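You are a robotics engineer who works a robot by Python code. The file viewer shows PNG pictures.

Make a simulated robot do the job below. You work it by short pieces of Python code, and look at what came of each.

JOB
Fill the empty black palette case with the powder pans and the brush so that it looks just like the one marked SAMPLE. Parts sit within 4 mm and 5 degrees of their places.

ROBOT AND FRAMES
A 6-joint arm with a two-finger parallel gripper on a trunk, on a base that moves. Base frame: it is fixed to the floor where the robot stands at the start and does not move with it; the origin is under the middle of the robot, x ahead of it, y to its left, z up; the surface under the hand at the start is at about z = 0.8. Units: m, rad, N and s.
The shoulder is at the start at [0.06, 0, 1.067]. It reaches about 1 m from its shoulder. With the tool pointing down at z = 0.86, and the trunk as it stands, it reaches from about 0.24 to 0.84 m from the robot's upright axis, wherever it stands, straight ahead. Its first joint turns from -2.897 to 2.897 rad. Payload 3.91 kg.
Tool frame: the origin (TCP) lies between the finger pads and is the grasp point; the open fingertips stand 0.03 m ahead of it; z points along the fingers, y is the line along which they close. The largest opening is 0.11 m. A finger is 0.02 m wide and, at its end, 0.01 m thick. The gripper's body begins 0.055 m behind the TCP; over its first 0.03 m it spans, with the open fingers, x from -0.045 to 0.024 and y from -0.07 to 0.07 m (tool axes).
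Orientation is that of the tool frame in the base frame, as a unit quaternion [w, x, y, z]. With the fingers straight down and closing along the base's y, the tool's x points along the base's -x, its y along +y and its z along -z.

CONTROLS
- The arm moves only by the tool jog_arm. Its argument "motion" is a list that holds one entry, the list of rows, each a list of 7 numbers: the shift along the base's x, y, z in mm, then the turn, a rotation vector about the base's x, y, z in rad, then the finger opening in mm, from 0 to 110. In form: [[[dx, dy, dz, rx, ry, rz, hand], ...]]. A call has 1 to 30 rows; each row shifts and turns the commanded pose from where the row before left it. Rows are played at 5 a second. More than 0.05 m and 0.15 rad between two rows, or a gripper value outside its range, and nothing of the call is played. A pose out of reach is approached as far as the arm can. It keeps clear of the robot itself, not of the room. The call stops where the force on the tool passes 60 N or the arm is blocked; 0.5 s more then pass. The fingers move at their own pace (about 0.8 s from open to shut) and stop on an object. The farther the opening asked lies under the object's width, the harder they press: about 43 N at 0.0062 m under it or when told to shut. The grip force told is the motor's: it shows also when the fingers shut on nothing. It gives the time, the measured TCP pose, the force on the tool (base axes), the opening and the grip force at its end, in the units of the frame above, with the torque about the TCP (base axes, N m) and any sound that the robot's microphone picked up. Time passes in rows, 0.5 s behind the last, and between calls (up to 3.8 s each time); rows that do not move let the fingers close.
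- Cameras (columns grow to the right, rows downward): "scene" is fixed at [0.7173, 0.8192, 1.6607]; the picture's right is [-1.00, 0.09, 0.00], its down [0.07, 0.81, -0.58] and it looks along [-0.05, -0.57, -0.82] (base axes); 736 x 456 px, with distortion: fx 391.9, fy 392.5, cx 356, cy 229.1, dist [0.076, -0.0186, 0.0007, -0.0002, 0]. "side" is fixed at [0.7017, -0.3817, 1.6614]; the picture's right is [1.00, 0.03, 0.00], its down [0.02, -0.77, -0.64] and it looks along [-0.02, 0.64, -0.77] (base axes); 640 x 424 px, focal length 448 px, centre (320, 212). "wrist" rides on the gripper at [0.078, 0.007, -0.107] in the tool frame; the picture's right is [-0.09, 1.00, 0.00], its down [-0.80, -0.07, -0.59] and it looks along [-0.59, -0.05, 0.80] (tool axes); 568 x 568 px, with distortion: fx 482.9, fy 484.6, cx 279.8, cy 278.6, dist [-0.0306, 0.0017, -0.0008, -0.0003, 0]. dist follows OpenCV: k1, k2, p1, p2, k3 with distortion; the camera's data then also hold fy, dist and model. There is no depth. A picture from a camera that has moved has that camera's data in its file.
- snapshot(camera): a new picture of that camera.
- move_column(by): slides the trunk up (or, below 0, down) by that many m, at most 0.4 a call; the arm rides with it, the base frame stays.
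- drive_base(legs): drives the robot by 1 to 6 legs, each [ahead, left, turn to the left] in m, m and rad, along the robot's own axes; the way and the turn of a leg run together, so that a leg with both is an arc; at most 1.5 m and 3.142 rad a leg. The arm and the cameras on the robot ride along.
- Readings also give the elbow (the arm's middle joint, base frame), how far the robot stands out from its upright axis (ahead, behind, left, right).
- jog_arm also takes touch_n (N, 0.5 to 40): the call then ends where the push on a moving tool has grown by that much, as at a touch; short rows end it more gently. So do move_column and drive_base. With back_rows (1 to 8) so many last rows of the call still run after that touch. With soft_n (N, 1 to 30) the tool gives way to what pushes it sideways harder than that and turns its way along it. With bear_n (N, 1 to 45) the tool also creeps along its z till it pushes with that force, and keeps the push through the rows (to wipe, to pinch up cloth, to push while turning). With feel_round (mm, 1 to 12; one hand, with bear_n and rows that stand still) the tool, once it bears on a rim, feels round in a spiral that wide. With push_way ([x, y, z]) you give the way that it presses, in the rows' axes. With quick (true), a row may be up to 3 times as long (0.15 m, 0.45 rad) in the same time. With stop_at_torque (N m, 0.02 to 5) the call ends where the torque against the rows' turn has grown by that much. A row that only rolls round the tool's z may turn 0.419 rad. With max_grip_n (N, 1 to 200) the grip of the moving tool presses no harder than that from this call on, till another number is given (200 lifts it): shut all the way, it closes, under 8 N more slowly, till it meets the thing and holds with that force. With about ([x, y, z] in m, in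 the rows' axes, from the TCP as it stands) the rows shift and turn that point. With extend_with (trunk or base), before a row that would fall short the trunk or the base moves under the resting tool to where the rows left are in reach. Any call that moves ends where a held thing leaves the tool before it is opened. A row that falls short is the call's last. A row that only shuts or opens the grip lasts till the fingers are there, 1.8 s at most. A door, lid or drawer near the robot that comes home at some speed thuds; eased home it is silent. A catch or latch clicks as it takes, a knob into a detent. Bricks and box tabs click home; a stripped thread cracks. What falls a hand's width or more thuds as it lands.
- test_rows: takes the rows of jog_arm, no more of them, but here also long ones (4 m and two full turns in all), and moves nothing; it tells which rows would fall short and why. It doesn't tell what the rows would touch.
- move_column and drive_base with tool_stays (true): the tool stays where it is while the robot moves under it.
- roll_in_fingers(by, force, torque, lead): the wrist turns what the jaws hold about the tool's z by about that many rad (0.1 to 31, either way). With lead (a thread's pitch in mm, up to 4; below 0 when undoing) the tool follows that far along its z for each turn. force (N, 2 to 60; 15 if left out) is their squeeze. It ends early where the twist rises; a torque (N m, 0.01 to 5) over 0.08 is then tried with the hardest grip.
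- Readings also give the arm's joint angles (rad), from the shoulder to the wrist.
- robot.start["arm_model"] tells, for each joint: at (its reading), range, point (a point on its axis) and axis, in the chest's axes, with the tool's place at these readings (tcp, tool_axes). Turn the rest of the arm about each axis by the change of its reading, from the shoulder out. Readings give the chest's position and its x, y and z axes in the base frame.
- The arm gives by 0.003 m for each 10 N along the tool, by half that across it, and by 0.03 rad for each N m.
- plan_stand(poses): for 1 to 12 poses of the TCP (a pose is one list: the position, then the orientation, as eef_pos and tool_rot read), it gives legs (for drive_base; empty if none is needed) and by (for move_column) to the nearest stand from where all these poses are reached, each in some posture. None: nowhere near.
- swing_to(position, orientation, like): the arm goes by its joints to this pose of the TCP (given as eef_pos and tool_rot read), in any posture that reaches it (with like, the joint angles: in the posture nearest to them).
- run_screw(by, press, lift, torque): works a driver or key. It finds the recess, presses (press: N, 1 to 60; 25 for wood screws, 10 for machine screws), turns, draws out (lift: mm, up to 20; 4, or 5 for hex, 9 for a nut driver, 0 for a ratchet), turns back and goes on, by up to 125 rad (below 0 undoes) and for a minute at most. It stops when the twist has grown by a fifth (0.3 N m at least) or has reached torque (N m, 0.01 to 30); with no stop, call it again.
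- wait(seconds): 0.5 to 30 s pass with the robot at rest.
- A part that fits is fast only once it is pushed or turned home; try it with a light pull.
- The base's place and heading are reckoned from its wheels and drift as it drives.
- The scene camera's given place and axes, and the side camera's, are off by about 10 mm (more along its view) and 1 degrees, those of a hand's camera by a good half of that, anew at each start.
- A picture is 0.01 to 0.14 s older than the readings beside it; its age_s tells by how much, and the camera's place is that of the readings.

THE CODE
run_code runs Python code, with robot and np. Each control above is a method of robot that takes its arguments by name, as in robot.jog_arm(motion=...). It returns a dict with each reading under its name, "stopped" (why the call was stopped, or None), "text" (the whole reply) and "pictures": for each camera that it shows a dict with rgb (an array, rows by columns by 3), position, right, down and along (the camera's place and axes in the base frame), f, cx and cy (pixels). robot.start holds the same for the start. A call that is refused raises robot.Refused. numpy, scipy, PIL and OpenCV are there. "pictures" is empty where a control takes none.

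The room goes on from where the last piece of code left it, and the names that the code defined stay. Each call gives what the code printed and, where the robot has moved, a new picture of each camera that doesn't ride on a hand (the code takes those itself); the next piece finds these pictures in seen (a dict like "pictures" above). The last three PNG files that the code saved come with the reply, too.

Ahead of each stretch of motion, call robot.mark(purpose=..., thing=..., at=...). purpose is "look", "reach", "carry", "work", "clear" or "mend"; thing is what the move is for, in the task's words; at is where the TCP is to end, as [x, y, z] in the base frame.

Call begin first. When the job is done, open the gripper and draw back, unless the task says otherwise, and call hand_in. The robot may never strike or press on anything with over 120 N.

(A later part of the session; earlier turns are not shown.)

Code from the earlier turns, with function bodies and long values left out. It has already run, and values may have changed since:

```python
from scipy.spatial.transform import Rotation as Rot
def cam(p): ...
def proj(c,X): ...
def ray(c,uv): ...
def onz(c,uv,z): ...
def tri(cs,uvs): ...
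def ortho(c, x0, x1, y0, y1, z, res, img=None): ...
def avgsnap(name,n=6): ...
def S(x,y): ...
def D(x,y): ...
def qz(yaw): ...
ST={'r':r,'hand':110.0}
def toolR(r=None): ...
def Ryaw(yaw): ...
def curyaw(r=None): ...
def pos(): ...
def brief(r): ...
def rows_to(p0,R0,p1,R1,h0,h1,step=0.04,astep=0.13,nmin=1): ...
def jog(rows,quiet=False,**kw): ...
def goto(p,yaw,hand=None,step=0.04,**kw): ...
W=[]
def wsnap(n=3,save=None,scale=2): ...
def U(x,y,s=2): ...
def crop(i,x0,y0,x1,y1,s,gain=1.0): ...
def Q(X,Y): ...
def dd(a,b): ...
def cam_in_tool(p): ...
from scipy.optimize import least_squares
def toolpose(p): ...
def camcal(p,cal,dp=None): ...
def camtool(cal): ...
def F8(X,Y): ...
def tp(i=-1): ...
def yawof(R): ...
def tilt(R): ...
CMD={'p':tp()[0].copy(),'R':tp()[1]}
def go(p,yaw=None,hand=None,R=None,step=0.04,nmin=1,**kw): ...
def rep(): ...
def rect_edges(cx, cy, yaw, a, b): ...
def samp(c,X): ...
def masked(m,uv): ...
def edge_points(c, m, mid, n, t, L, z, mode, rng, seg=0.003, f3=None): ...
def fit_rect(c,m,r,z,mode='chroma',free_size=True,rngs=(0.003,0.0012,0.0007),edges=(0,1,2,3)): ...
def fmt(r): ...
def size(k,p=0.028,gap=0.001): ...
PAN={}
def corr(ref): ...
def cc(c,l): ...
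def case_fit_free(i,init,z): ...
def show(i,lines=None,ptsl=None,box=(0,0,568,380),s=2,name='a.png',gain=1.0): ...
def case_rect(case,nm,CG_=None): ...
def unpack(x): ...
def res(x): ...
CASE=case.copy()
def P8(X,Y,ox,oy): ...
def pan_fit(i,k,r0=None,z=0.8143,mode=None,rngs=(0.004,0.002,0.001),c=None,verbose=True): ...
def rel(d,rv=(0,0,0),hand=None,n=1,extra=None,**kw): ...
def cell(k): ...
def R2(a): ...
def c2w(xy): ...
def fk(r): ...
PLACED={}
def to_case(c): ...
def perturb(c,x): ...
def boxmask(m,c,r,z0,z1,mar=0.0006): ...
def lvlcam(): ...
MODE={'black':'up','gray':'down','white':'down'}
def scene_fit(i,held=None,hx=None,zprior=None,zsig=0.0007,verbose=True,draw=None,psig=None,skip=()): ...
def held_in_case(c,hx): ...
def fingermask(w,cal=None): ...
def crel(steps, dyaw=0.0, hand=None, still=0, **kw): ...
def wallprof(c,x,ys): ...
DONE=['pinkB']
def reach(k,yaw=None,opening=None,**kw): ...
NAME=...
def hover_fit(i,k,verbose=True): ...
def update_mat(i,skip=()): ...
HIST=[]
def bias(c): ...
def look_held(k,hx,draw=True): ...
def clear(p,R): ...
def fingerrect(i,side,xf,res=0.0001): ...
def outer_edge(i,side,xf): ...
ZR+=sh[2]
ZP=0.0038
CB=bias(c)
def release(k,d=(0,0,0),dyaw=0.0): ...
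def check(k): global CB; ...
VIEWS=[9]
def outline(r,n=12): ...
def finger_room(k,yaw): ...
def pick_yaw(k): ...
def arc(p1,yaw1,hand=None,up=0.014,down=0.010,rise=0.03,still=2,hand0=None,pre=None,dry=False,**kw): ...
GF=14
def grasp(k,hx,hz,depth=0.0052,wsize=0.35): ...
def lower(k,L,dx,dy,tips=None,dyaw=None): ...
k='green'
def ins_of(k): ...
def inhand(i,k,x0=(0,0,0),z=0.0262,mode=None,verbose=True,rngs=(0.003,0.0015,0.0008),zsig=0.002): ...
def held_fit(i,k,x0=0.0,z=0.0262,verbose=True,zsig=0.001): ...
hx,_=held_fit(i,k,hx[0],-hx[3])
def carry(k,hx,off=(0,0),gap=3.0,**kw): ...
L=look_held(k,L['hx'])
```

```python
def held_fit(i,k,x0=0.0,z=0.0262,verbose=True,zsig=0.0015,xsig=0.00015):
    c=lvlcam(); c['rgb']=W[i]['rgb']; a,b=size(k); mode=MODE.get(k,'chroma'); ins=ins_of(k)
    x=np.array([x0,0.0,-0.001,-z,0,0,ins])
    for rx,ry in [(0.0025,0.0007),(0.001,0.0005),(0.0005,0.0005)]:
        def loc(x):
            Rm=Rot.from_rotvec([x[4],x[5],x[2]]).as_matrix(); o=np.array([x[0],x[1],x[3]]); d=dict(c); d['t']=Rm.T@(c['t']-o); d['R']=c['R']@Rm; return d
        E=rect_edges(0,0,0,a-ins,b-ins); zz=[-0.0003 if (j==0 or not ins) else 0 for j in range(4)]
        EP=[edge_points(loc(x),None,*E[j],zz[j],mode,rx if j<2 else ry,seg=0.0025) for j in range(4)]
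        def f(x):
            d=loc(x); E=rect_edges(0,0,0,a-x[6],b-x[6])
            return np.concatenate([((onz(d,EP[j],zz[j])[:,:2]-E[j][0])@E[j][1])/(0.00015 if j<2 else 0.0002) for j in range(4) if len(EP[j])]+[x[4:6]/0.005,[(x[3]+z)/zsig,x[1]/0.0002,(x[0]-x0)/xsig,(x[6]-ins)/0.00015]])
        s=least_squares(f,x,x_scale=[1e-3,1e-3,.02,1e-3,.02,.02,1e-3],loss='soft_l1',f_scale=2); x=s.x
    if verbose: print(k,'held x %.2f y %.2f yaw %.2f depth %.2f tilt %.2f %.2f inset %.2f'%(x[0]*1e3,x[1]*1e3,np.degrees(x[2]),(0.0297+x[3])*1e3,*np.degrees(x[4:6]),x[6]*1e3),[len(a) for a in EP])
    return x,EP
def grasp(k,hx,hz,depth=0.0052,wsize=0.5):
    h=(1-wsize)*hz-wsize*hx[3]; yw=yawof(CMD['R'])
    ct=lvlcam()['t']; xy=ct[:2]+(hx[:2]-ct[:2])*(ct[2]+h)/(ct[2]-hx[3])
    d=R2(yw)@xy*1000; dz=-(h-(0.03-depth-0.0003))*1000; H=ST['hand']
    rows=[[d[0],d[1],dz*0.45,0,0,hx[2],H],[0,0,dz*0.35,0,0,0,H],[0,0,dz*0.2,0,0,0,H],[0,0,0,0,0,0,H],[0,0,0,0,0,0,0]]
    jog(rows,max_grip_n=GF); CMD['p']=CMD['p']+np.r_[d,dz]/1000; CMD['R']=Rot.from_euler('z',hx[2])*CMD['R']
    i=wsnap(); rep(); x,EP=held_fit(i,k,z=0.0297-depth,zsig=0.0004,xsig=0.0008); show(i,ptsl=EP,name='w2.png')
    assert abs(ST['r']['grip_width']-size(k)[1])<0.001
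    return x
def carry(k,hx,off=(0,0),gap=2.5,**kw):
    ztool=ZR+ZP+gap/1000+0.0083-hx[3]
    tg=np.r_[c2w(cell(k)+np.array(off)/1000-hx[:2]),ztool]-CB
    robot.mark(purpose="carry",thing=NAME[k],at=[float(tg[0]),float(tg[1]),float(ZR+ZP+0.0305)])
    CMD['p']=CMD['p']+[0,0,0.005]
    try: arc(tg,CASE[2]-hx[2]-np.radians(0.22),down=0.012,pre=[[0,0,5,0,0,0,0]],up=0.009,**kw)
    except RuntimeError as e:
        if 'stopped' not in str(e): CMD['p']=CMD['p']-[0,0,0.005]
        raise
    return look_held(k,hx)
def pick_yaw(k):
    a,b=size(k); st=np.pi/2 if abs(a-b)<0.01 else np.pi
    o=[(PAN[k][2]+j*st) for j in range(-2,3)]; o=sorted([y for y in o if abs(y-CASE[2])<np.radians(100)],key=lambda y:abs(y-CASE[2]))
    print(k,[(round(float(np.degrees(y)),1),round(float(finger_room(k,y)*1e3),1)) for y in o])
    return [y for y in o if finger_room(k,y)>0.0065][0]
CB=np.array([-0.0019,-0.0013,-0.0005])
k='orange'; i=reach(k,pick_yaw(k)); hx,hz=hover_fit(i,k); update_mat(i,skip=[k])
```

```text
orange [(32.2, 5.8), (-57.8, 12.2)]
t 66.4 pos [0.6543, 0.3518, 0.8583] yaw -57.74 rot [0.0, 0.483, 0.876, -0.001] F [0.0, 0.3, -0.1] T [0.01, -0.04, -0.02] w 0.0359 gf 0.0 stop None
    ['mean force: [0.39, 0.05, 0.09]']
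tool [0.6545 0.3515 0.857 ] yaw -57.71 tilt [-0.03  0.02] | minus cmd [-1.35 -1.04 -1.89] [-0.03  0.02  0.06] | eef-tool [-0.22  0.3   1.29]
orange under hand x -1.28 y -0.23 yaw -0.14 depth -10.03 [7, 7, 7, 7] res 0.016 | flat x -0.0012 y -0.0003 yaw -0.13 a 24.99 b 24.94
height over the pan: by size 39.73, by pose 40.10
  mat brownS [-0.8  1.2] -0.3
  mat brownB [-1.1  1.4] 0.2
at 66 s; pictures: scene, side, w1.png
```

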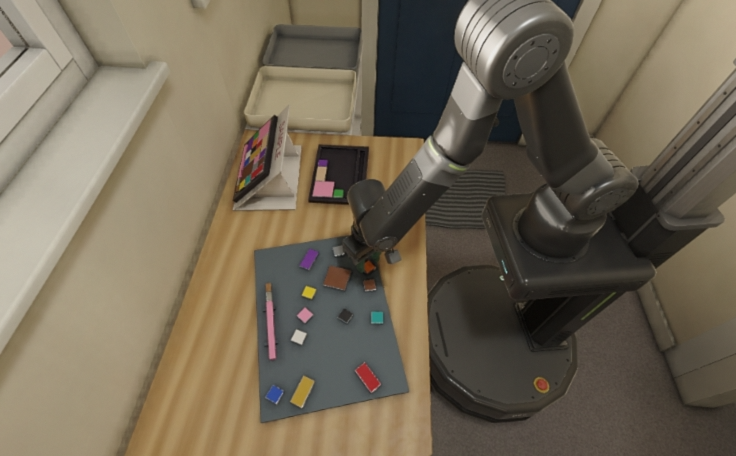

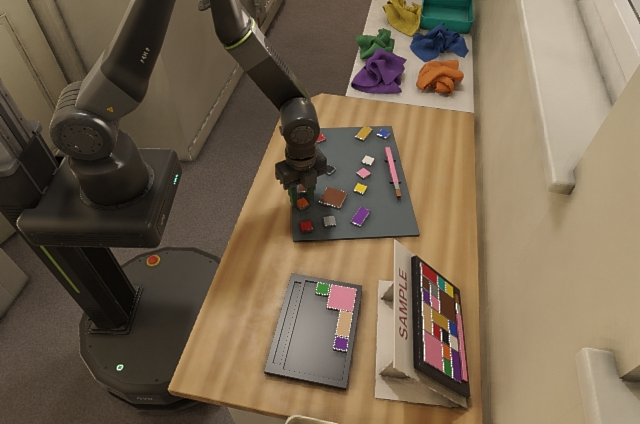

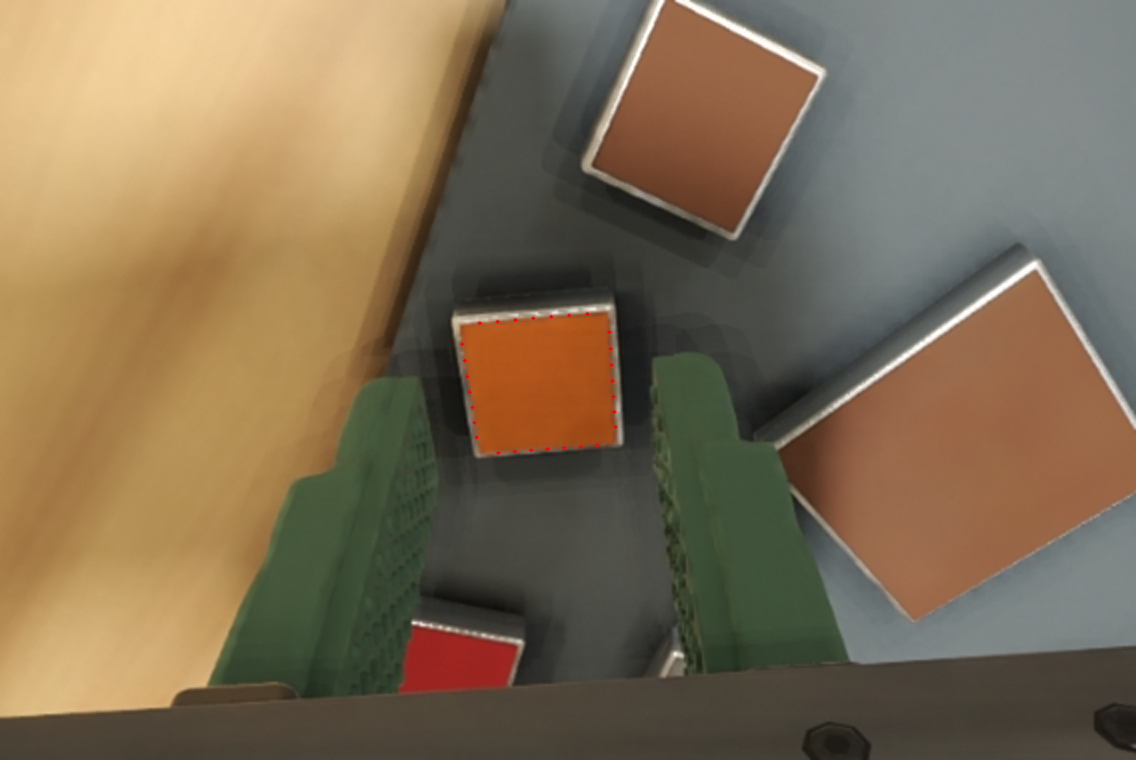

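```python
hx=grasp(k,hx,hz,depth=0.005)
L=carry(k,hx,off=(-0.7,-1.1))
```

```text
t 68.6 pos [0.6537, 0.3507, 0.8426] yaw -57.74 rot [-0.001, 0.483, 0.876, 0.002] F [0.0, -0.3, 2.5] T [-0.05, 0.0, 0.02] w 0.027 gf 12.4 stop None
    ['mean force: [0.03, -0.04, 0.53]']
tool [0.6541 0.3498 0.8406] yaw -57.84 tilt [ 0.31 -0.18] | minus cmd [-0.9  -3.65 -3.06] [ 0.31 -0.18  0.07] | eef-tool [-0.44  0.93  1.98]
orange held x -0.37 y -0.02 yaw -0.12 depth 5.03 tilt -0.05 0.03 inset 2.10 [8, 8, 8, 8]
t 72.1 pos [0.7058, 0.0832, 0.8535] yaw -9.87 rot [-0.002, 0.086, 0.996, 0.002] F [0.0, -0.3, -1.7] T [-0.02, 0.03, 0.0] w 0.027 gf 12.3 stop None
    ['mean force: [-0.24, 0.09, 0.0]']
orange held x -0.33 y 0.07 yaw 0.01 depth 5.02 tilt -0.02 0.05 inset 2.27 [8, 8, 8, 8]
tool in case [-14.51  54.51  38.58] yaw 0.07 tilt [0.29 0.16] sd [0.14 0.25 0.35] zprior 38.66 r0:39:-0.07 r3:8:0.08 o3:38:-0.05 s1:27:0.05
    pinkB off cell [-0.6  -0.11] yaw 0.09 [2]
    tan off cell [-0.29  0.03] yaw -0.52 [3]
    purpleS off cell [ 0.14 -0.28] yaw -0.65 [0, 2]
    green off cell [-1.6  -0.73] yaw -0.25 [0, 3]
>> off cell [-0.93 -1.27] yaw 0.08 bottom 5.60 tips 8.58 bias [-2.15 -1.67 -1.19] 0.17
at 72 s; pictures: scene, side, w2.png, w1.png
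```

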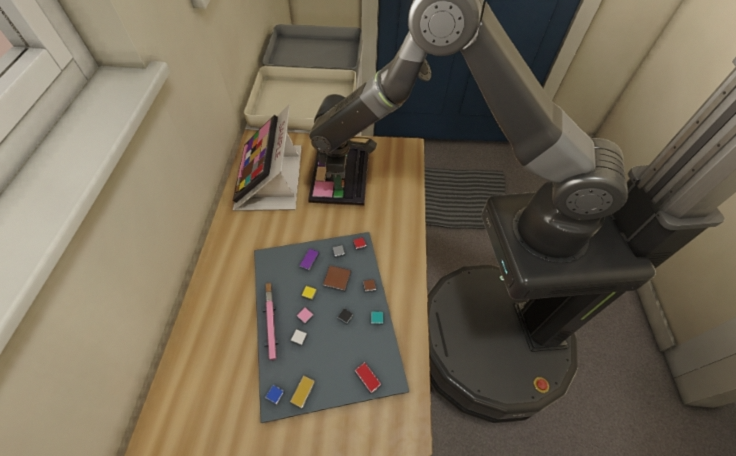

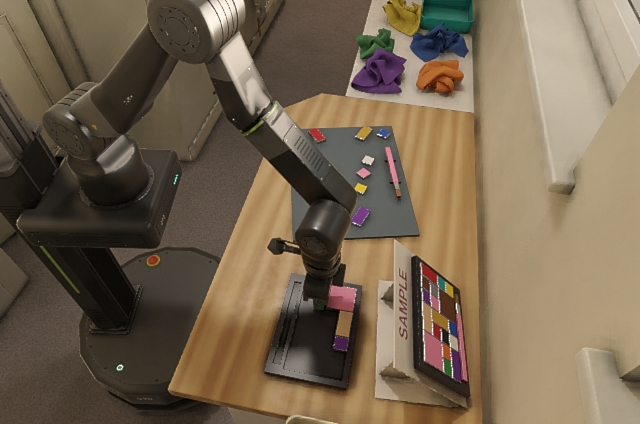

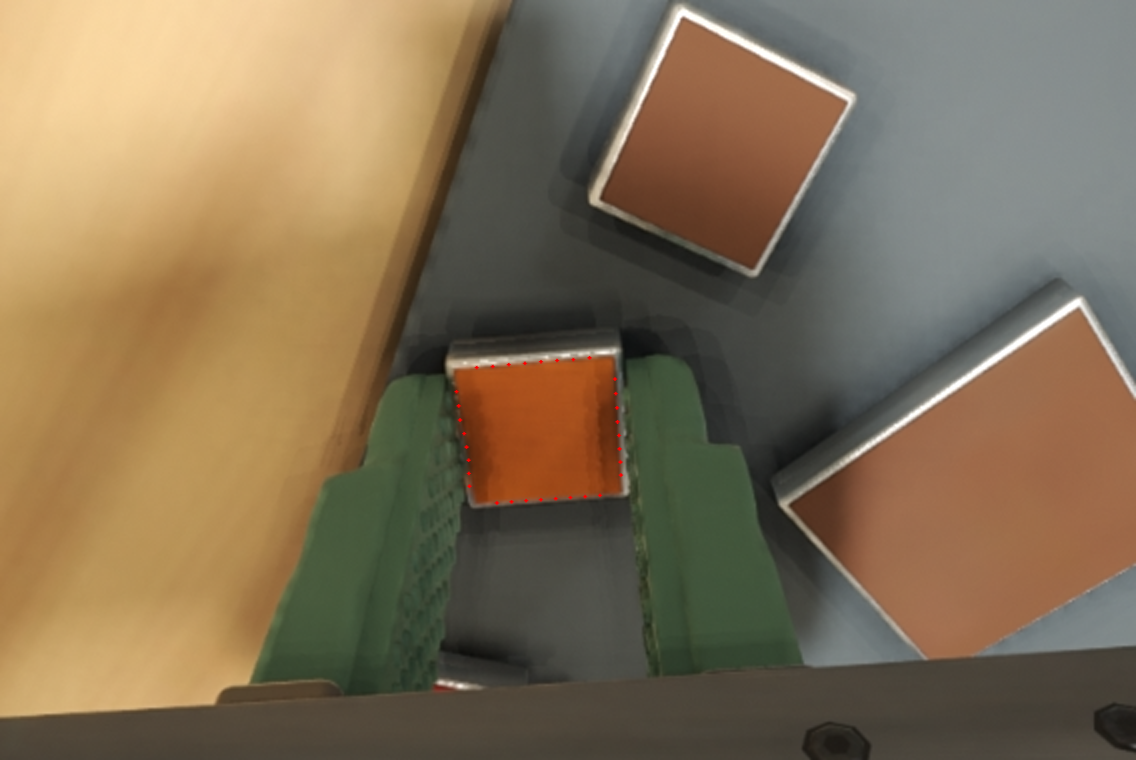

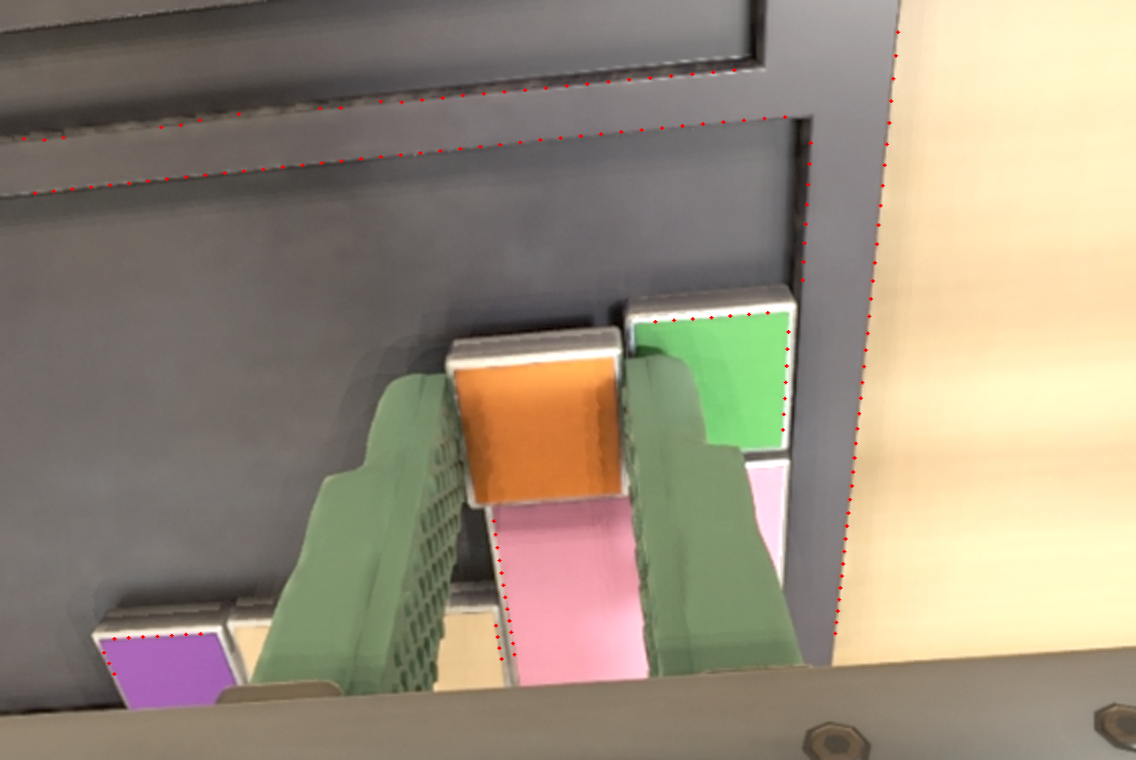

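```python
def lower(k,L,d1=(0,0),d2=(0,0),tips=None,dyaw=None):
    tips=ZP*1e3+0.55 if tips is None else tips; dz=tips-L['tips']
    crel([(*d1,dz*0.25),(0,0,dz*0.4),(0,0,dz*0.25),(d2[0]/2,d2[1]/2,dz*0.1),(d2[0]/2,d2[1]/2,0)],dyaw=-L['yaw'] if dyaw is None else dyaw,still=2,touch_n=3.5)
    return look_held(k,L['hx'])
L=lower(k,L,(0.1,0.2),(0.7,0.9))
```

```text
t 73.7 pos [0.7064, 0.0841, 0.8505] yaw -9.87 rot [-0.002, 0.086, 0.996, 0.002] F [0.9, -1.6, -0.5] T [-0.01, 0.0, 0.0] w 0.027 gf 12.8 stop None
    ['mean force: [-0.02, -0.23, 0.13]']
orange held x -0.28 y 0.06 yaw -0.02 depth 4.94 tilt 0.00 0.07 inset 2.28 [8, 8, 8, 8]
tool in case [-14.25  55.95  34.89] yaw 0.04 tilt [0.23 0.16] sd [0.15 0.2  0.46] zprior 34.88 r0:38:-0.09 r3:8:0.07 o3:37:-0.05 s1:30:0.03
    pinkB off cell [-0.6  -0.15] yaw 0.11 [2]
    tan off cell [-0.29 -0.03] yaw -0.53 [3]
    purpleS off cell [ 0.28 -0.54] yaw -0.42 [0, 2, 3]
    green off cell [-1.57 -0.5 ] yaw -0.32 [0, 3]
>> off cell [-0.63  0.13] yaw 0.01 bottom 1.83 tips 4.89 bias [-2.62 -1.24 -0.65] 0.22
at 74 s; pictures: scene, side, w1.png
```

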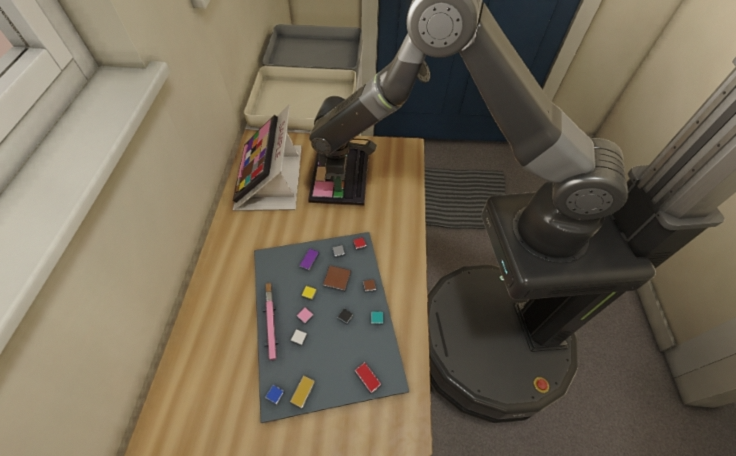

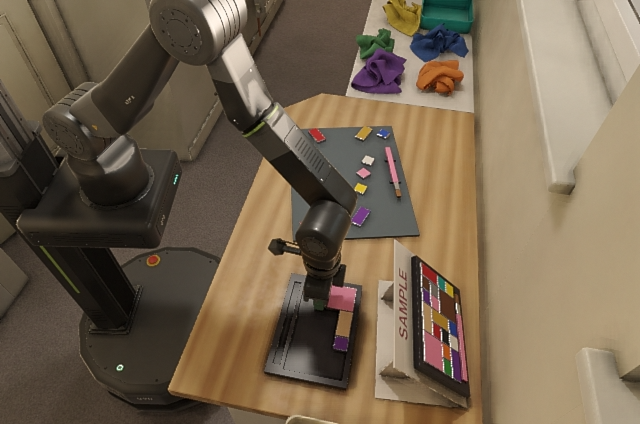

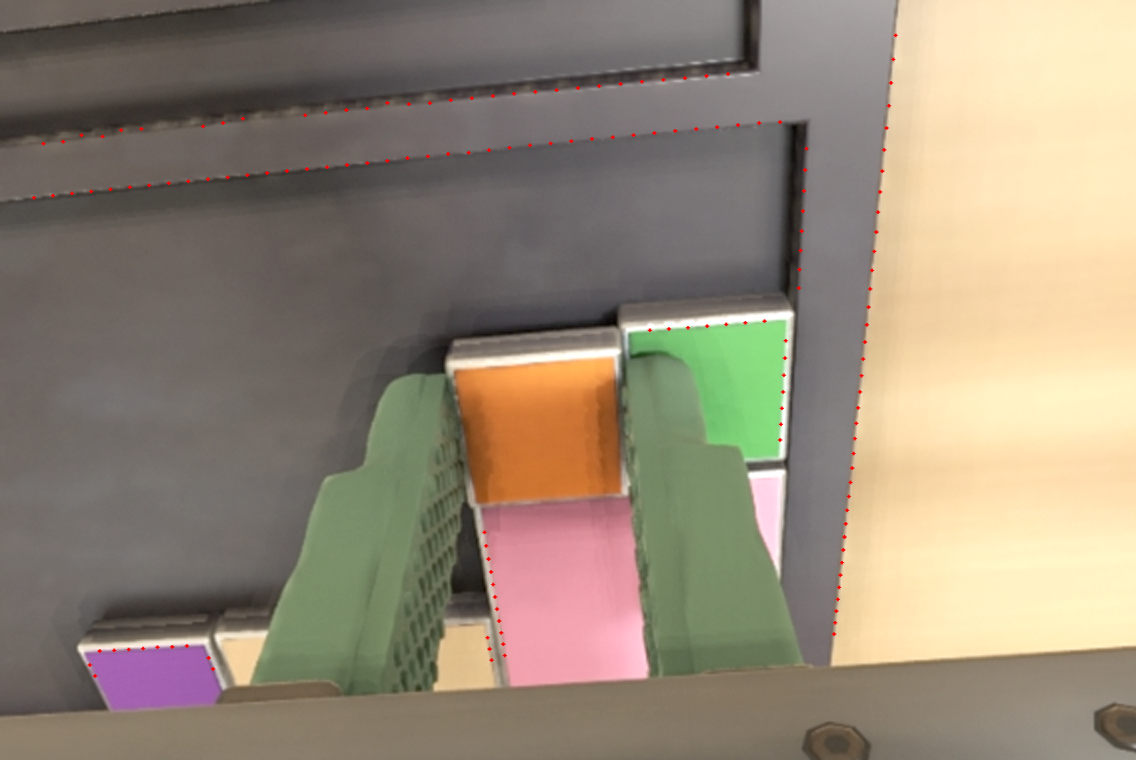

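```python
c=release(k,(0.55,-0.1,-0.3))
```

```text
t 74.7 pos [0.7071, 0.0847, 0.8499] yaw -9.87 rot [-0.003, 0.086, 0.996, 0.002] F [0.0, -0.1, 0.4] T [0.0, -0.02, -0.03] w 0.0327 gf 0.0 stop None
    ['mean force: [-0.2, 0.25, 0.25]']
tool in case [-12.98  56.13  35.23] yaw 0.10 tilt [0.48 0.2 ] sd [0.13 0.27 0.33] zprior 34.46 r0:38:-0.08 r3:8:0.04 o3:32:-0.04 s1:27:0.01
    pinkB off cell [ 0.53 -0.22] yaw 0.08 [0, 2]
    tan off cell [-0.22 -0.14] yaw -0.65 [0, 3]
    purpleS off cell [ 0.23 -0.38] yaw -0.44 [0, 2]
    green off cell [-1.44 -0.07] yaw -0.32 [0, 3]
    orange off cell [ 0.74 -0.06] yaw 0.76 [0, 1, 2, 3]
bias [-1.86 -1.09 -0.01]
at 75 s; pictures: scene, side, w1.png
```

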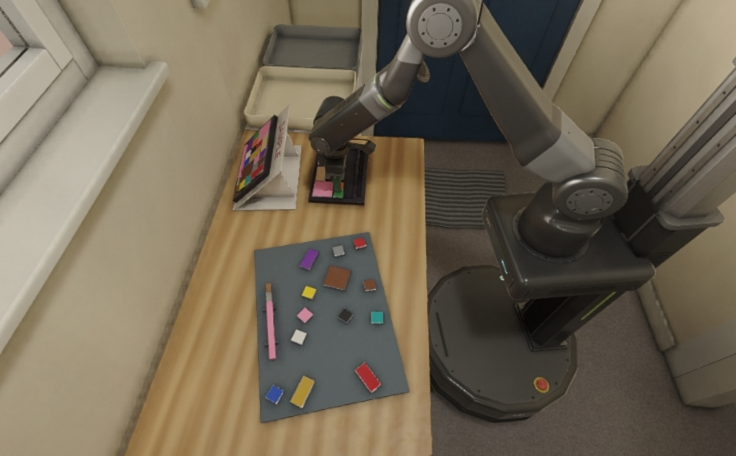

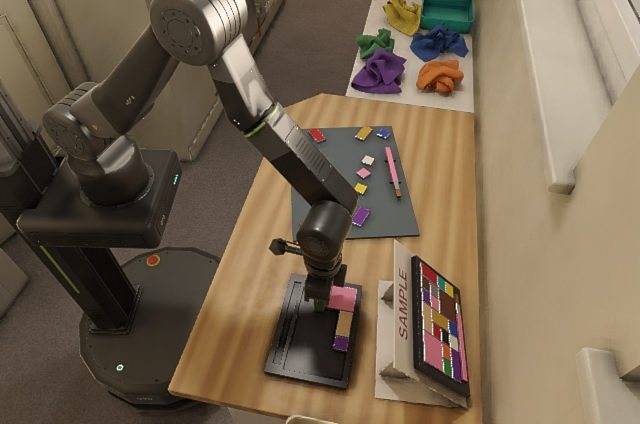

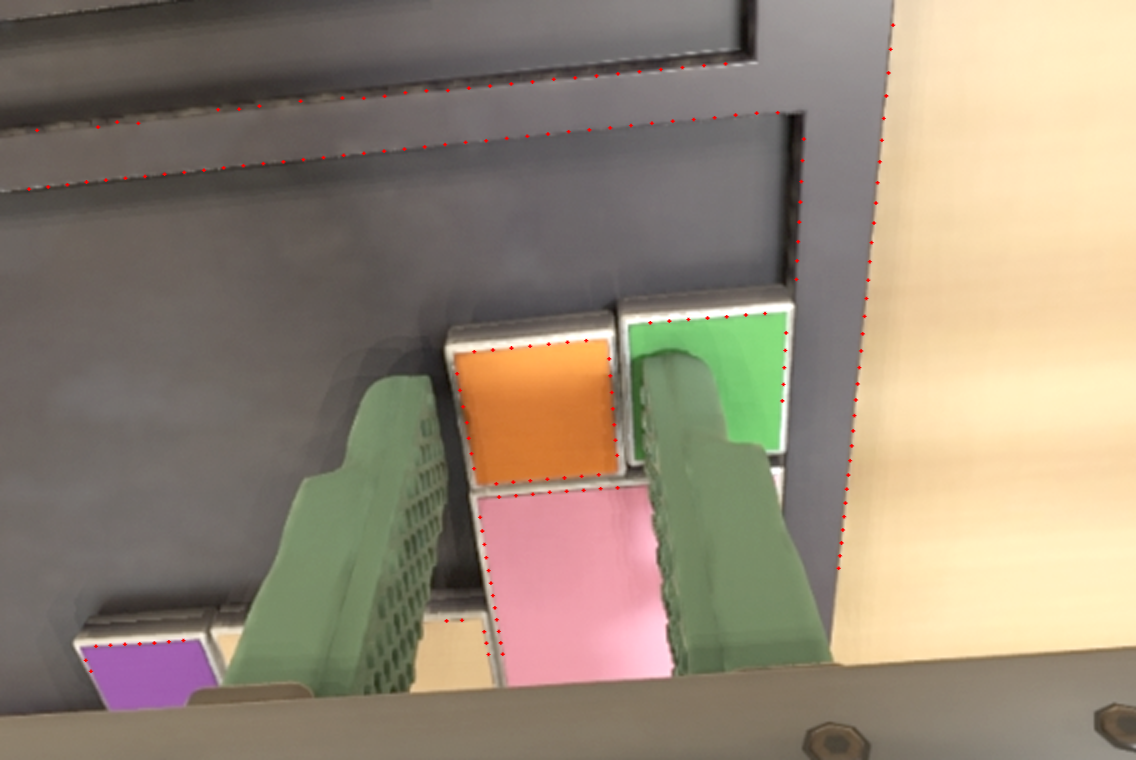

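```python
def check(k):
    global CB
    i=wsnap(); PLACED[k]=np.r_[cell(k),0] if k not in PLACED else PLACED[k]
    if k not in DONE: DONE.append(k)
    c,sn=scene_fit(i,zprior=(W[i]['eef'][2]+tp(i)[0][2]+CMD['p'][2]+CB[2])/3,zsig=0.001,psig={k:0.003},draw='w1.png')
    for n_,(p_,js) in sn.items():
        if n_==k or len(js)>=2: PLACED[n_]=p_
    CB=0.7*CB+0.3*bias(c); VIEWS.append(i); print('bias',np.round(bias(c)*1e3,2))
    return c
PLACED['pinkB']=np.r_[cell('pinkB')+[0.0005,-0.0002],0.001]; PLACED['green']=np.r_[cell('green')+[-0.00145,-0.0001],-0.005]
k='purpleL'; i=reach(k,pick_yaw(k)); hx,hz=hover_fit(i,k); update_mat(i,skip=[k])
```

```text
purpleL [(-29.7, 28.1)]
t 78.0 pos [0.7994, 0.3143, 0.8577] yaw -29.32 rot [-0.003, 0.253, 0.967, 0.002] F [0.2, -0.6, 0.7] T [0.0, 0.01, 0.01] w 0.0638 gf 0.1 stop None
    ['mean force: [0.05, -0.17, 0.15]']
tool [0.7986 0.3145 0.8565] yaw -29.44 tilt [0.32 0.16] | minus cmd [ 0.35 -0.9  -2.44] [0.32 0.16 0.27] | eef-tool [ 0.75 -0.17  1.24]
purpleL under hand x -1.35 y -1.17 yaw -0.22 depth -9.71 [16, 16, 7, 7] res 0.017 | flat x -0.0013 y -0.0012 yaw -0.18 a 25.03 b 52.96
height over the pan: by size 39.41, by pose 39.72
at 78 s; pictures: scene, side, w1.png
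```

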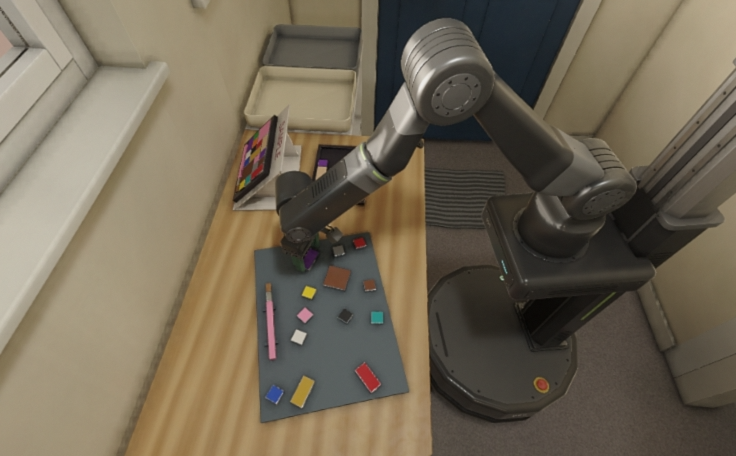

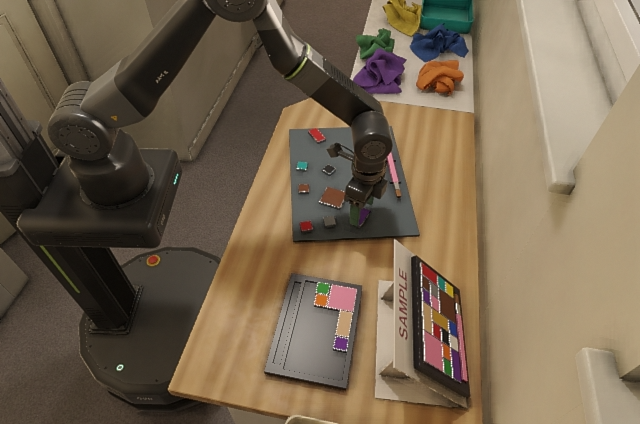

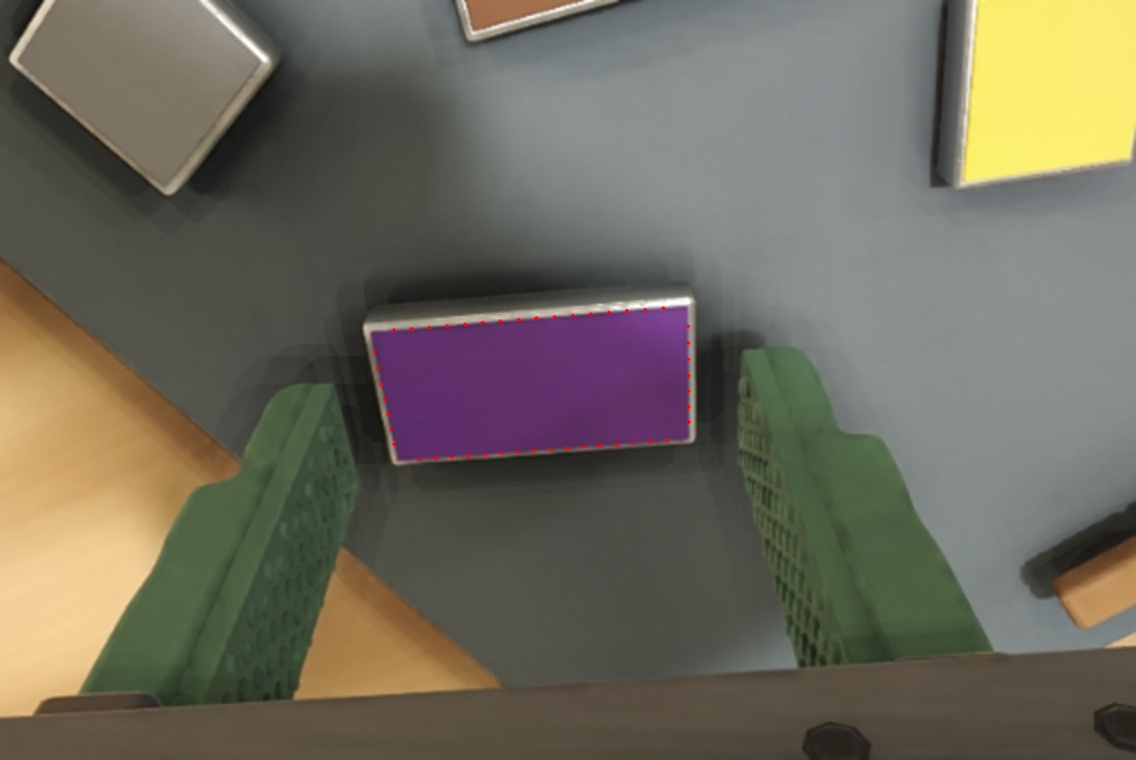

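```python
hx=grasp(k,hx,hz,depth=0.005)
L=carry(k,hx,off=(-2.7,-0.1))
```

```text
t 80.2 pos [0.7965, 0.3134, 0.8418] yaw -29.91 rot [-0.002, 0.258, 0.966, 0.002] F [0.3, 0.4, 0.2] T [0.02, -0.03, -0.03] w 0.0548 gf 12.9 stop None
    ['mean force: [-0.07, 0.03, -0.06]']
tool [0.7968 0.3155 0.8408] yaw -29.97 tilt [0.42 0.23] | minus cmd [ 0.22  0.49 -3.22] [ 0.42  0.23 -0.04] | eef-tool [-0.32 -2.07  0.99]
purpleL held x 0.47 y -0.04 yaw -0.01 depth 5.41 tilt -0.05 0.12 inset 2.12 [19, 19, 6, 8]
t 83.3 pos [0.6764, 0.102, 0.8528] yaw -9.98 rot [-0.001, 0.087, 0.996, 0.001] F [0.3, 0.1, 0.4] T [-0.02, 0.0, -0.03] w 0.0548 gf 12.8 stop None
    ['mean force: [-0.2, 0.24, -0.28]']
purpleL held x 0.50 y -0.03 yaw -0.12 depth 5.53 tilt 0.33 -0.16 inset 2.11 [19, 19, 8, 8]
tool in case [-45.89  68.41  38.31] yaw -0.02 tilt [0.14 0.11] sd [0.15 0.18 0.28] zprior 37.86 r0:18:-0.07 o3:11:0.03 s0:33:-0.04 s1:36:-0.11
    pinkB off cell [ 0.52 -0.36] yaw 0.11 [0, 2, 3]
    green off cell [-1.37  0.02] yaw -0.30 [1, 2, 3]
    orange off cell [ 0.78 -0.2 ] yaw 0.63 [1, 2, 3]
>> off cell [-3.45 -1.55] yaw -0.15 bottom 5.84 tips 8.31 bias [-2.85 -2.57 -0.84] 0.18
at 83 s; pictures: scene, side, w2.png, w1.png
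```

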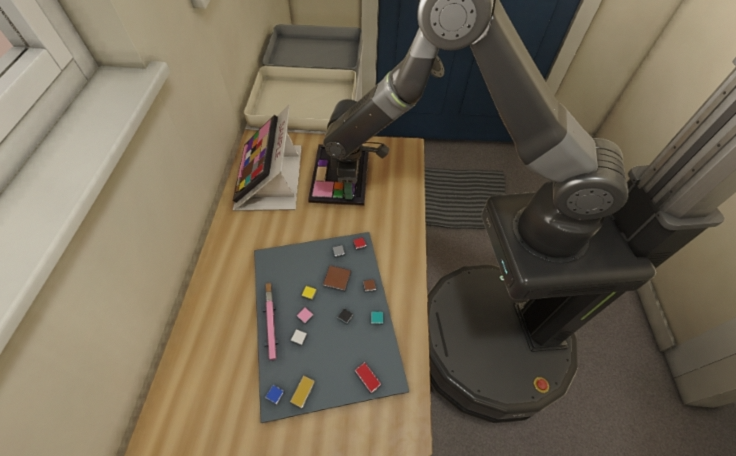

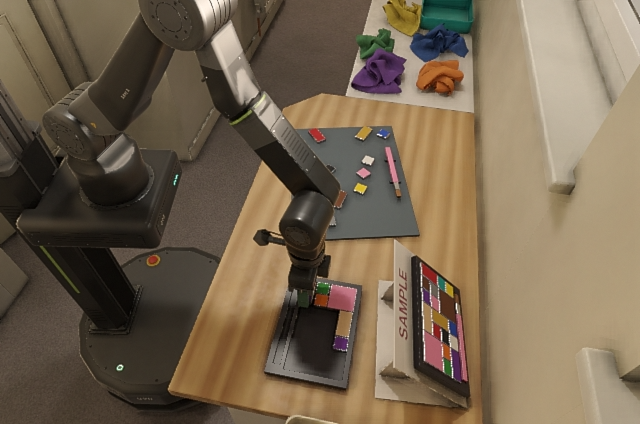

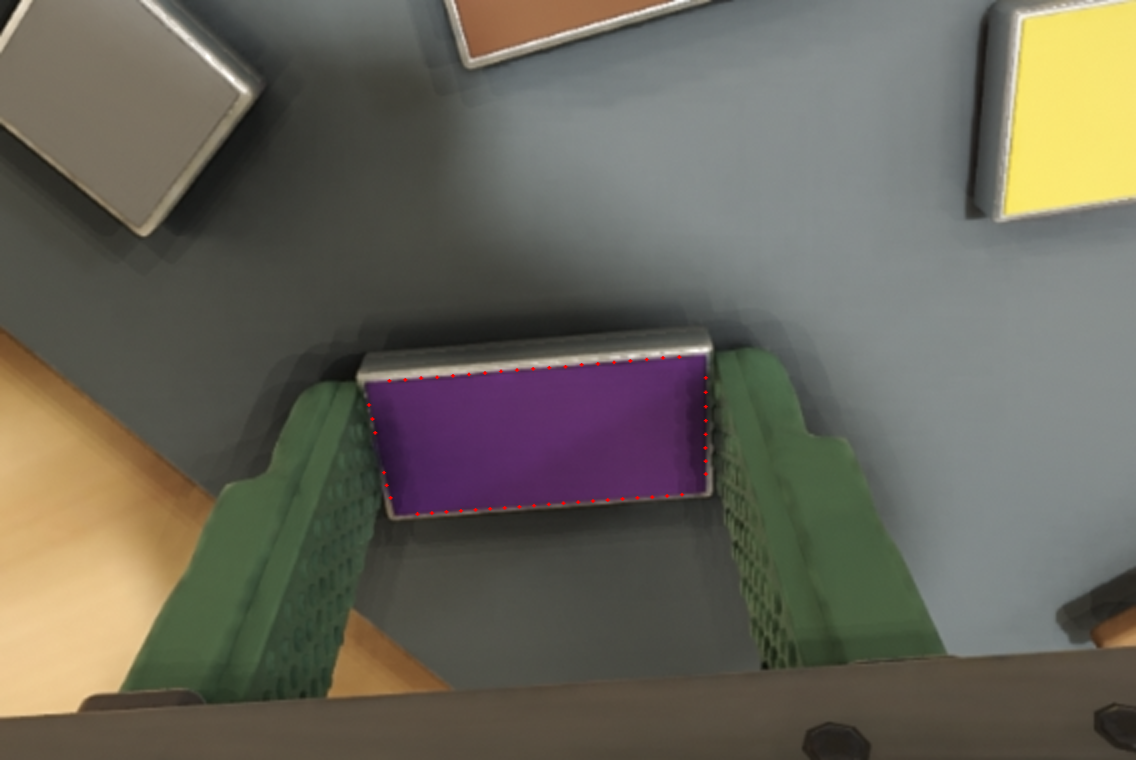

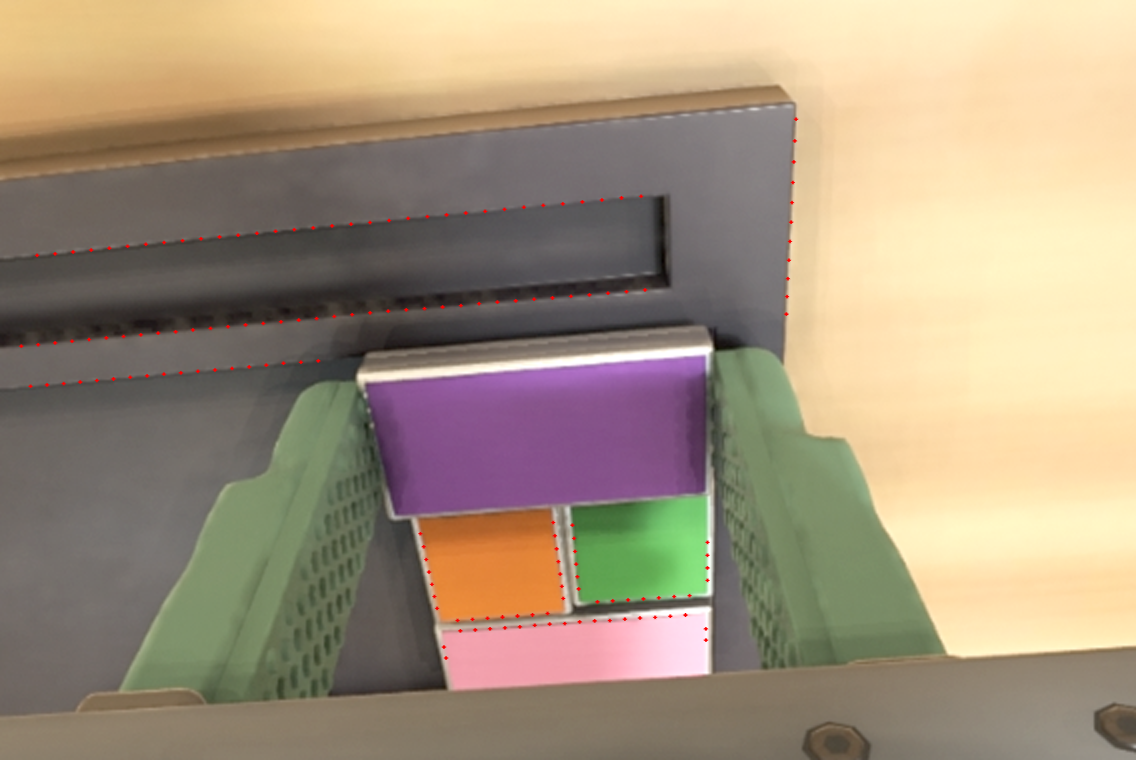

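```python
def slide_in(k,L,d1,d2,bot=1.3,dyaw=None):
    dz=bot-L['bot']; dz=max(dz,L.get('mintips',-99)-L['tips'])
    crel([(*d1,dz*0.3),(0,0,dz*0.45),(0,0,dz*0.25),(d2[0]*0.6,d2[1]*0.6,0),(d2[0]*0.4,d2[1]*0.4,0)],dyaw=-L['yaw'] if dyaw is None else dyaw,still=2,touch_n=3.5)
    return look_held(k,L['hx'])
L=slide_in(k,L,(0.7,1.2),(3.1,0))
```

```text
t 84.7 pos [0.6789, 0.1051, 0.8488] yaw -9.98 rot [-0.001, 0.087, 0.996, 0.002] F [0.5, -0.3, 1.0] T [0.05, -0.02, -0.03] w 0.0548 gf 12.4 stop stopped in row 5: the force on the tool changed by as much as was asked; the commanded pose now lies on the row's line, as far along as the tool got
    ["stopped in row 5: the force on the tool changed by as much as was asked; the commanded pose now lies on the row's line, as far along as the tool got"]
purpleL held x 0.52 y -0.03 yaw -0.04 depth 5.52 tilt 0.26 -0.20 inset 2.08 [19, 19, 8, 8]
tool in case [-44.57  70.56  34.59] yaw -0.06 tilt [0.22 0.1 ] sd [0.18 0.15 0.35] zprior 33.57 r0:18:-0.09 o3:11:0.10 s0:32:-0.00 s1:34:-0.13 s3:3:-0.06
    pinkB off cell [ 0.59 -0.23] yaw 0.14 [0, 3]
    green off cell [-1.29 -0.03] yaw -0.15 [1, 2, 3]
    orange off cell [ 0.84 -0.22] yaw 0.73 [1, 2, 3]
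>> off cell [-2.1   0.65] yaw -0.10 bottom 2.11 tips 4.59 bias [-5.12 -1.22 -0.01] 0.00
at 85 s; pictures: scene, side, w1.png
```

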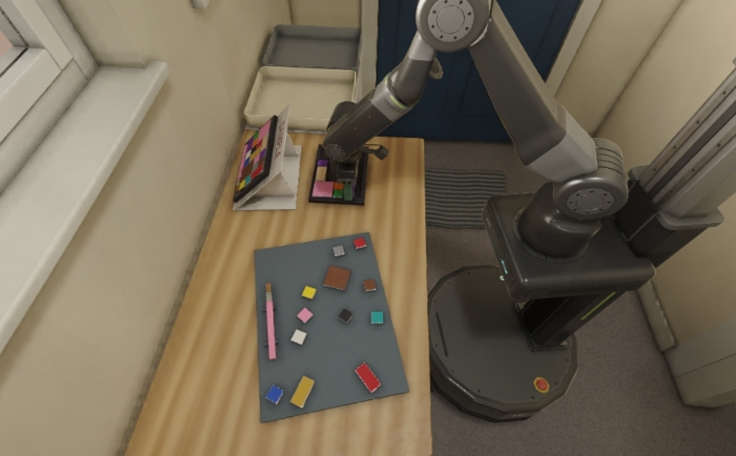

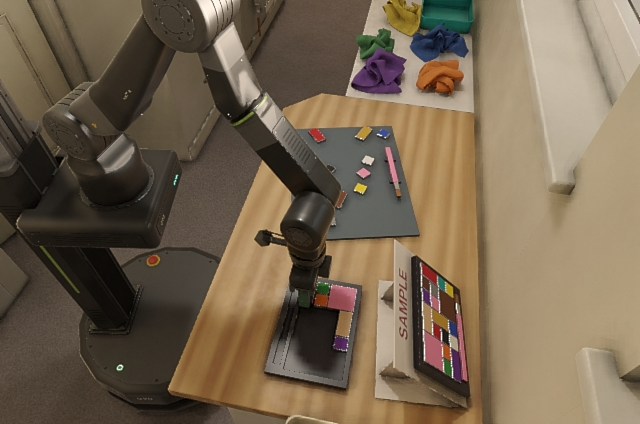

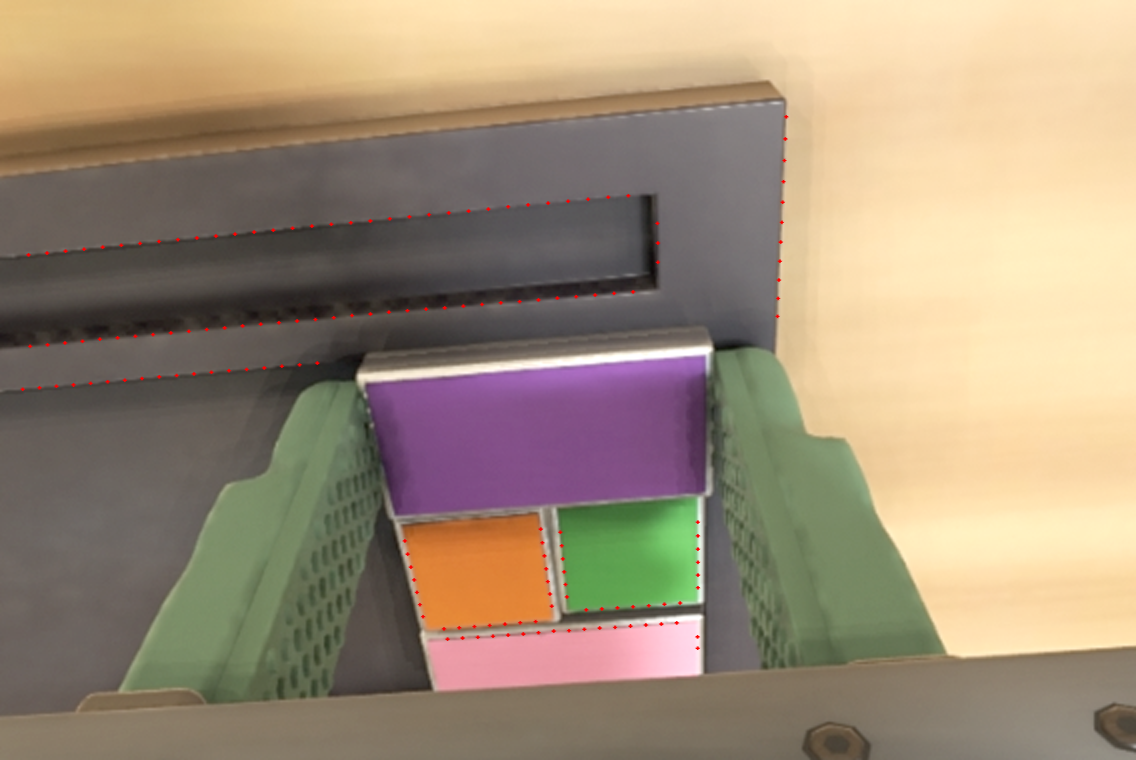

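```python
ZR+=ZP-0.0042; ZP=0.0042; HP=0.0103
def look_held(k,hx,draw=True):
    i=wsnap(); hx,EP=held_fit(i,k,x0=hx[0],z=-hx[3])
    c,sn=scene_fit(i,k,hx,zprior=(W[i]['eef'][2]+tp(i)[0][2]+CMD['p'][2]+CB[2])/3,zsig=0.001,draw='w1.png' if draw else None)
    p_,y_=held_in_case(c,hx); b=bias(c); HIST.append((k,CMD['p'].copy(),b,np.degrees(yawof(c['tR'])+CASE[2]-yawof(CMD['R']))))
    bot=c['tp'][2]+hx[3]-HP
    print('>> off cell',np.round((p_[:2]-cell(k))*1e3,2),'yaw %.2f'%np.degrees(y_),'bottom %.2f tips %.2f'%(bot*1e3,(c['tp'][2]-0.03)*1e3),'bias',np.round(b*1e3,2),'%.2f'%HIST[-1][3])
    return dict(i=i,hx=hx,c=c,sn=sn,off=(p_[:2]-cell(k))*1e3,yaw=y_,tips=(c['tp'][2]-0.03)*1e3,bot=bot*1e3)
def carry(k,hx,off=(0,0),gap=2.5,**kw):
    ztool=ZR+ZP+gap/1000+HP-hx[3]
    tg=np.r_[c2w(cell(k)+np.array(off)/1000-hx[:2]),ztool]-CB
    robot.mark(purpose="carry",thing=NAME[k],at=[float(tg[0]),float(tg[1]),float(ZR+ZP+0.0305)])
    CMD['p']=CMD['p']+[0,0,0.005]
    try: arc(tg,CASE[2]-hx[2]-np.radians(0.22),down=0.012,pre=[[0,0,5,0,0,0,0]],up=0.010,**kw)
    except RuntimeError as e:
        if 'stopped' not in str(e): CMD['p']=CMD['p']-[0,0,0.005]
        raise
    return look_held(k,hx)
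CMD['p'][:2]+=R2(CASE[2])@np.array([-0.0025,0])
crel([(0,0,1.0),(1.5,-0.3,0),(1.1,-0.2,0)],still=2,touch_n=5)
L=look_held(k,L['hx'])
```

```text
t 85.8 pos [0.6813, 0.1031, 0.8501] yaw -9.98 rot [-0.001, 0.087, 0.996, 0.001] F [-0.7, -0.1, 0.0] T [0.02, -0.01, 0.03] w 0.0548 gf 12.3 stop None
    ['mean force: [-0.13, 0.12, -0.05]']
purpleL held x 0.53 y -0.04 yaw -0.10 depth 5.48 tilt 0.33 -0.17 inset 2.08 [19, 19, 8, 8]
tool in case [-41.82  69.68  35.89] yaw 0.03 tilt [0.15 0.12] sd [0.14 0.16 0.29] zprior 34.99 r0:38:-0.13 o3:12:0.02 s0:32:-0.01 s1:34:-0.08
    pinkB off cell [ 0.33 -0.3 ] yaw 0.20 [0, 2, 3]
    green off cell [ 0.19 -0.08] yaw -0.29 [1, 2, 3]
    orange off cell [ 0.57 -0.18] yaw 0.59 [1, 2, 3]
>> off cell [ 0.65 -0.28] yaw -0.08 bottom 1.37 tips 5.89 bias [-2.58 -2.04 -0.11] 0.09
at 86 s; pictures: scene, side, w1.png
```

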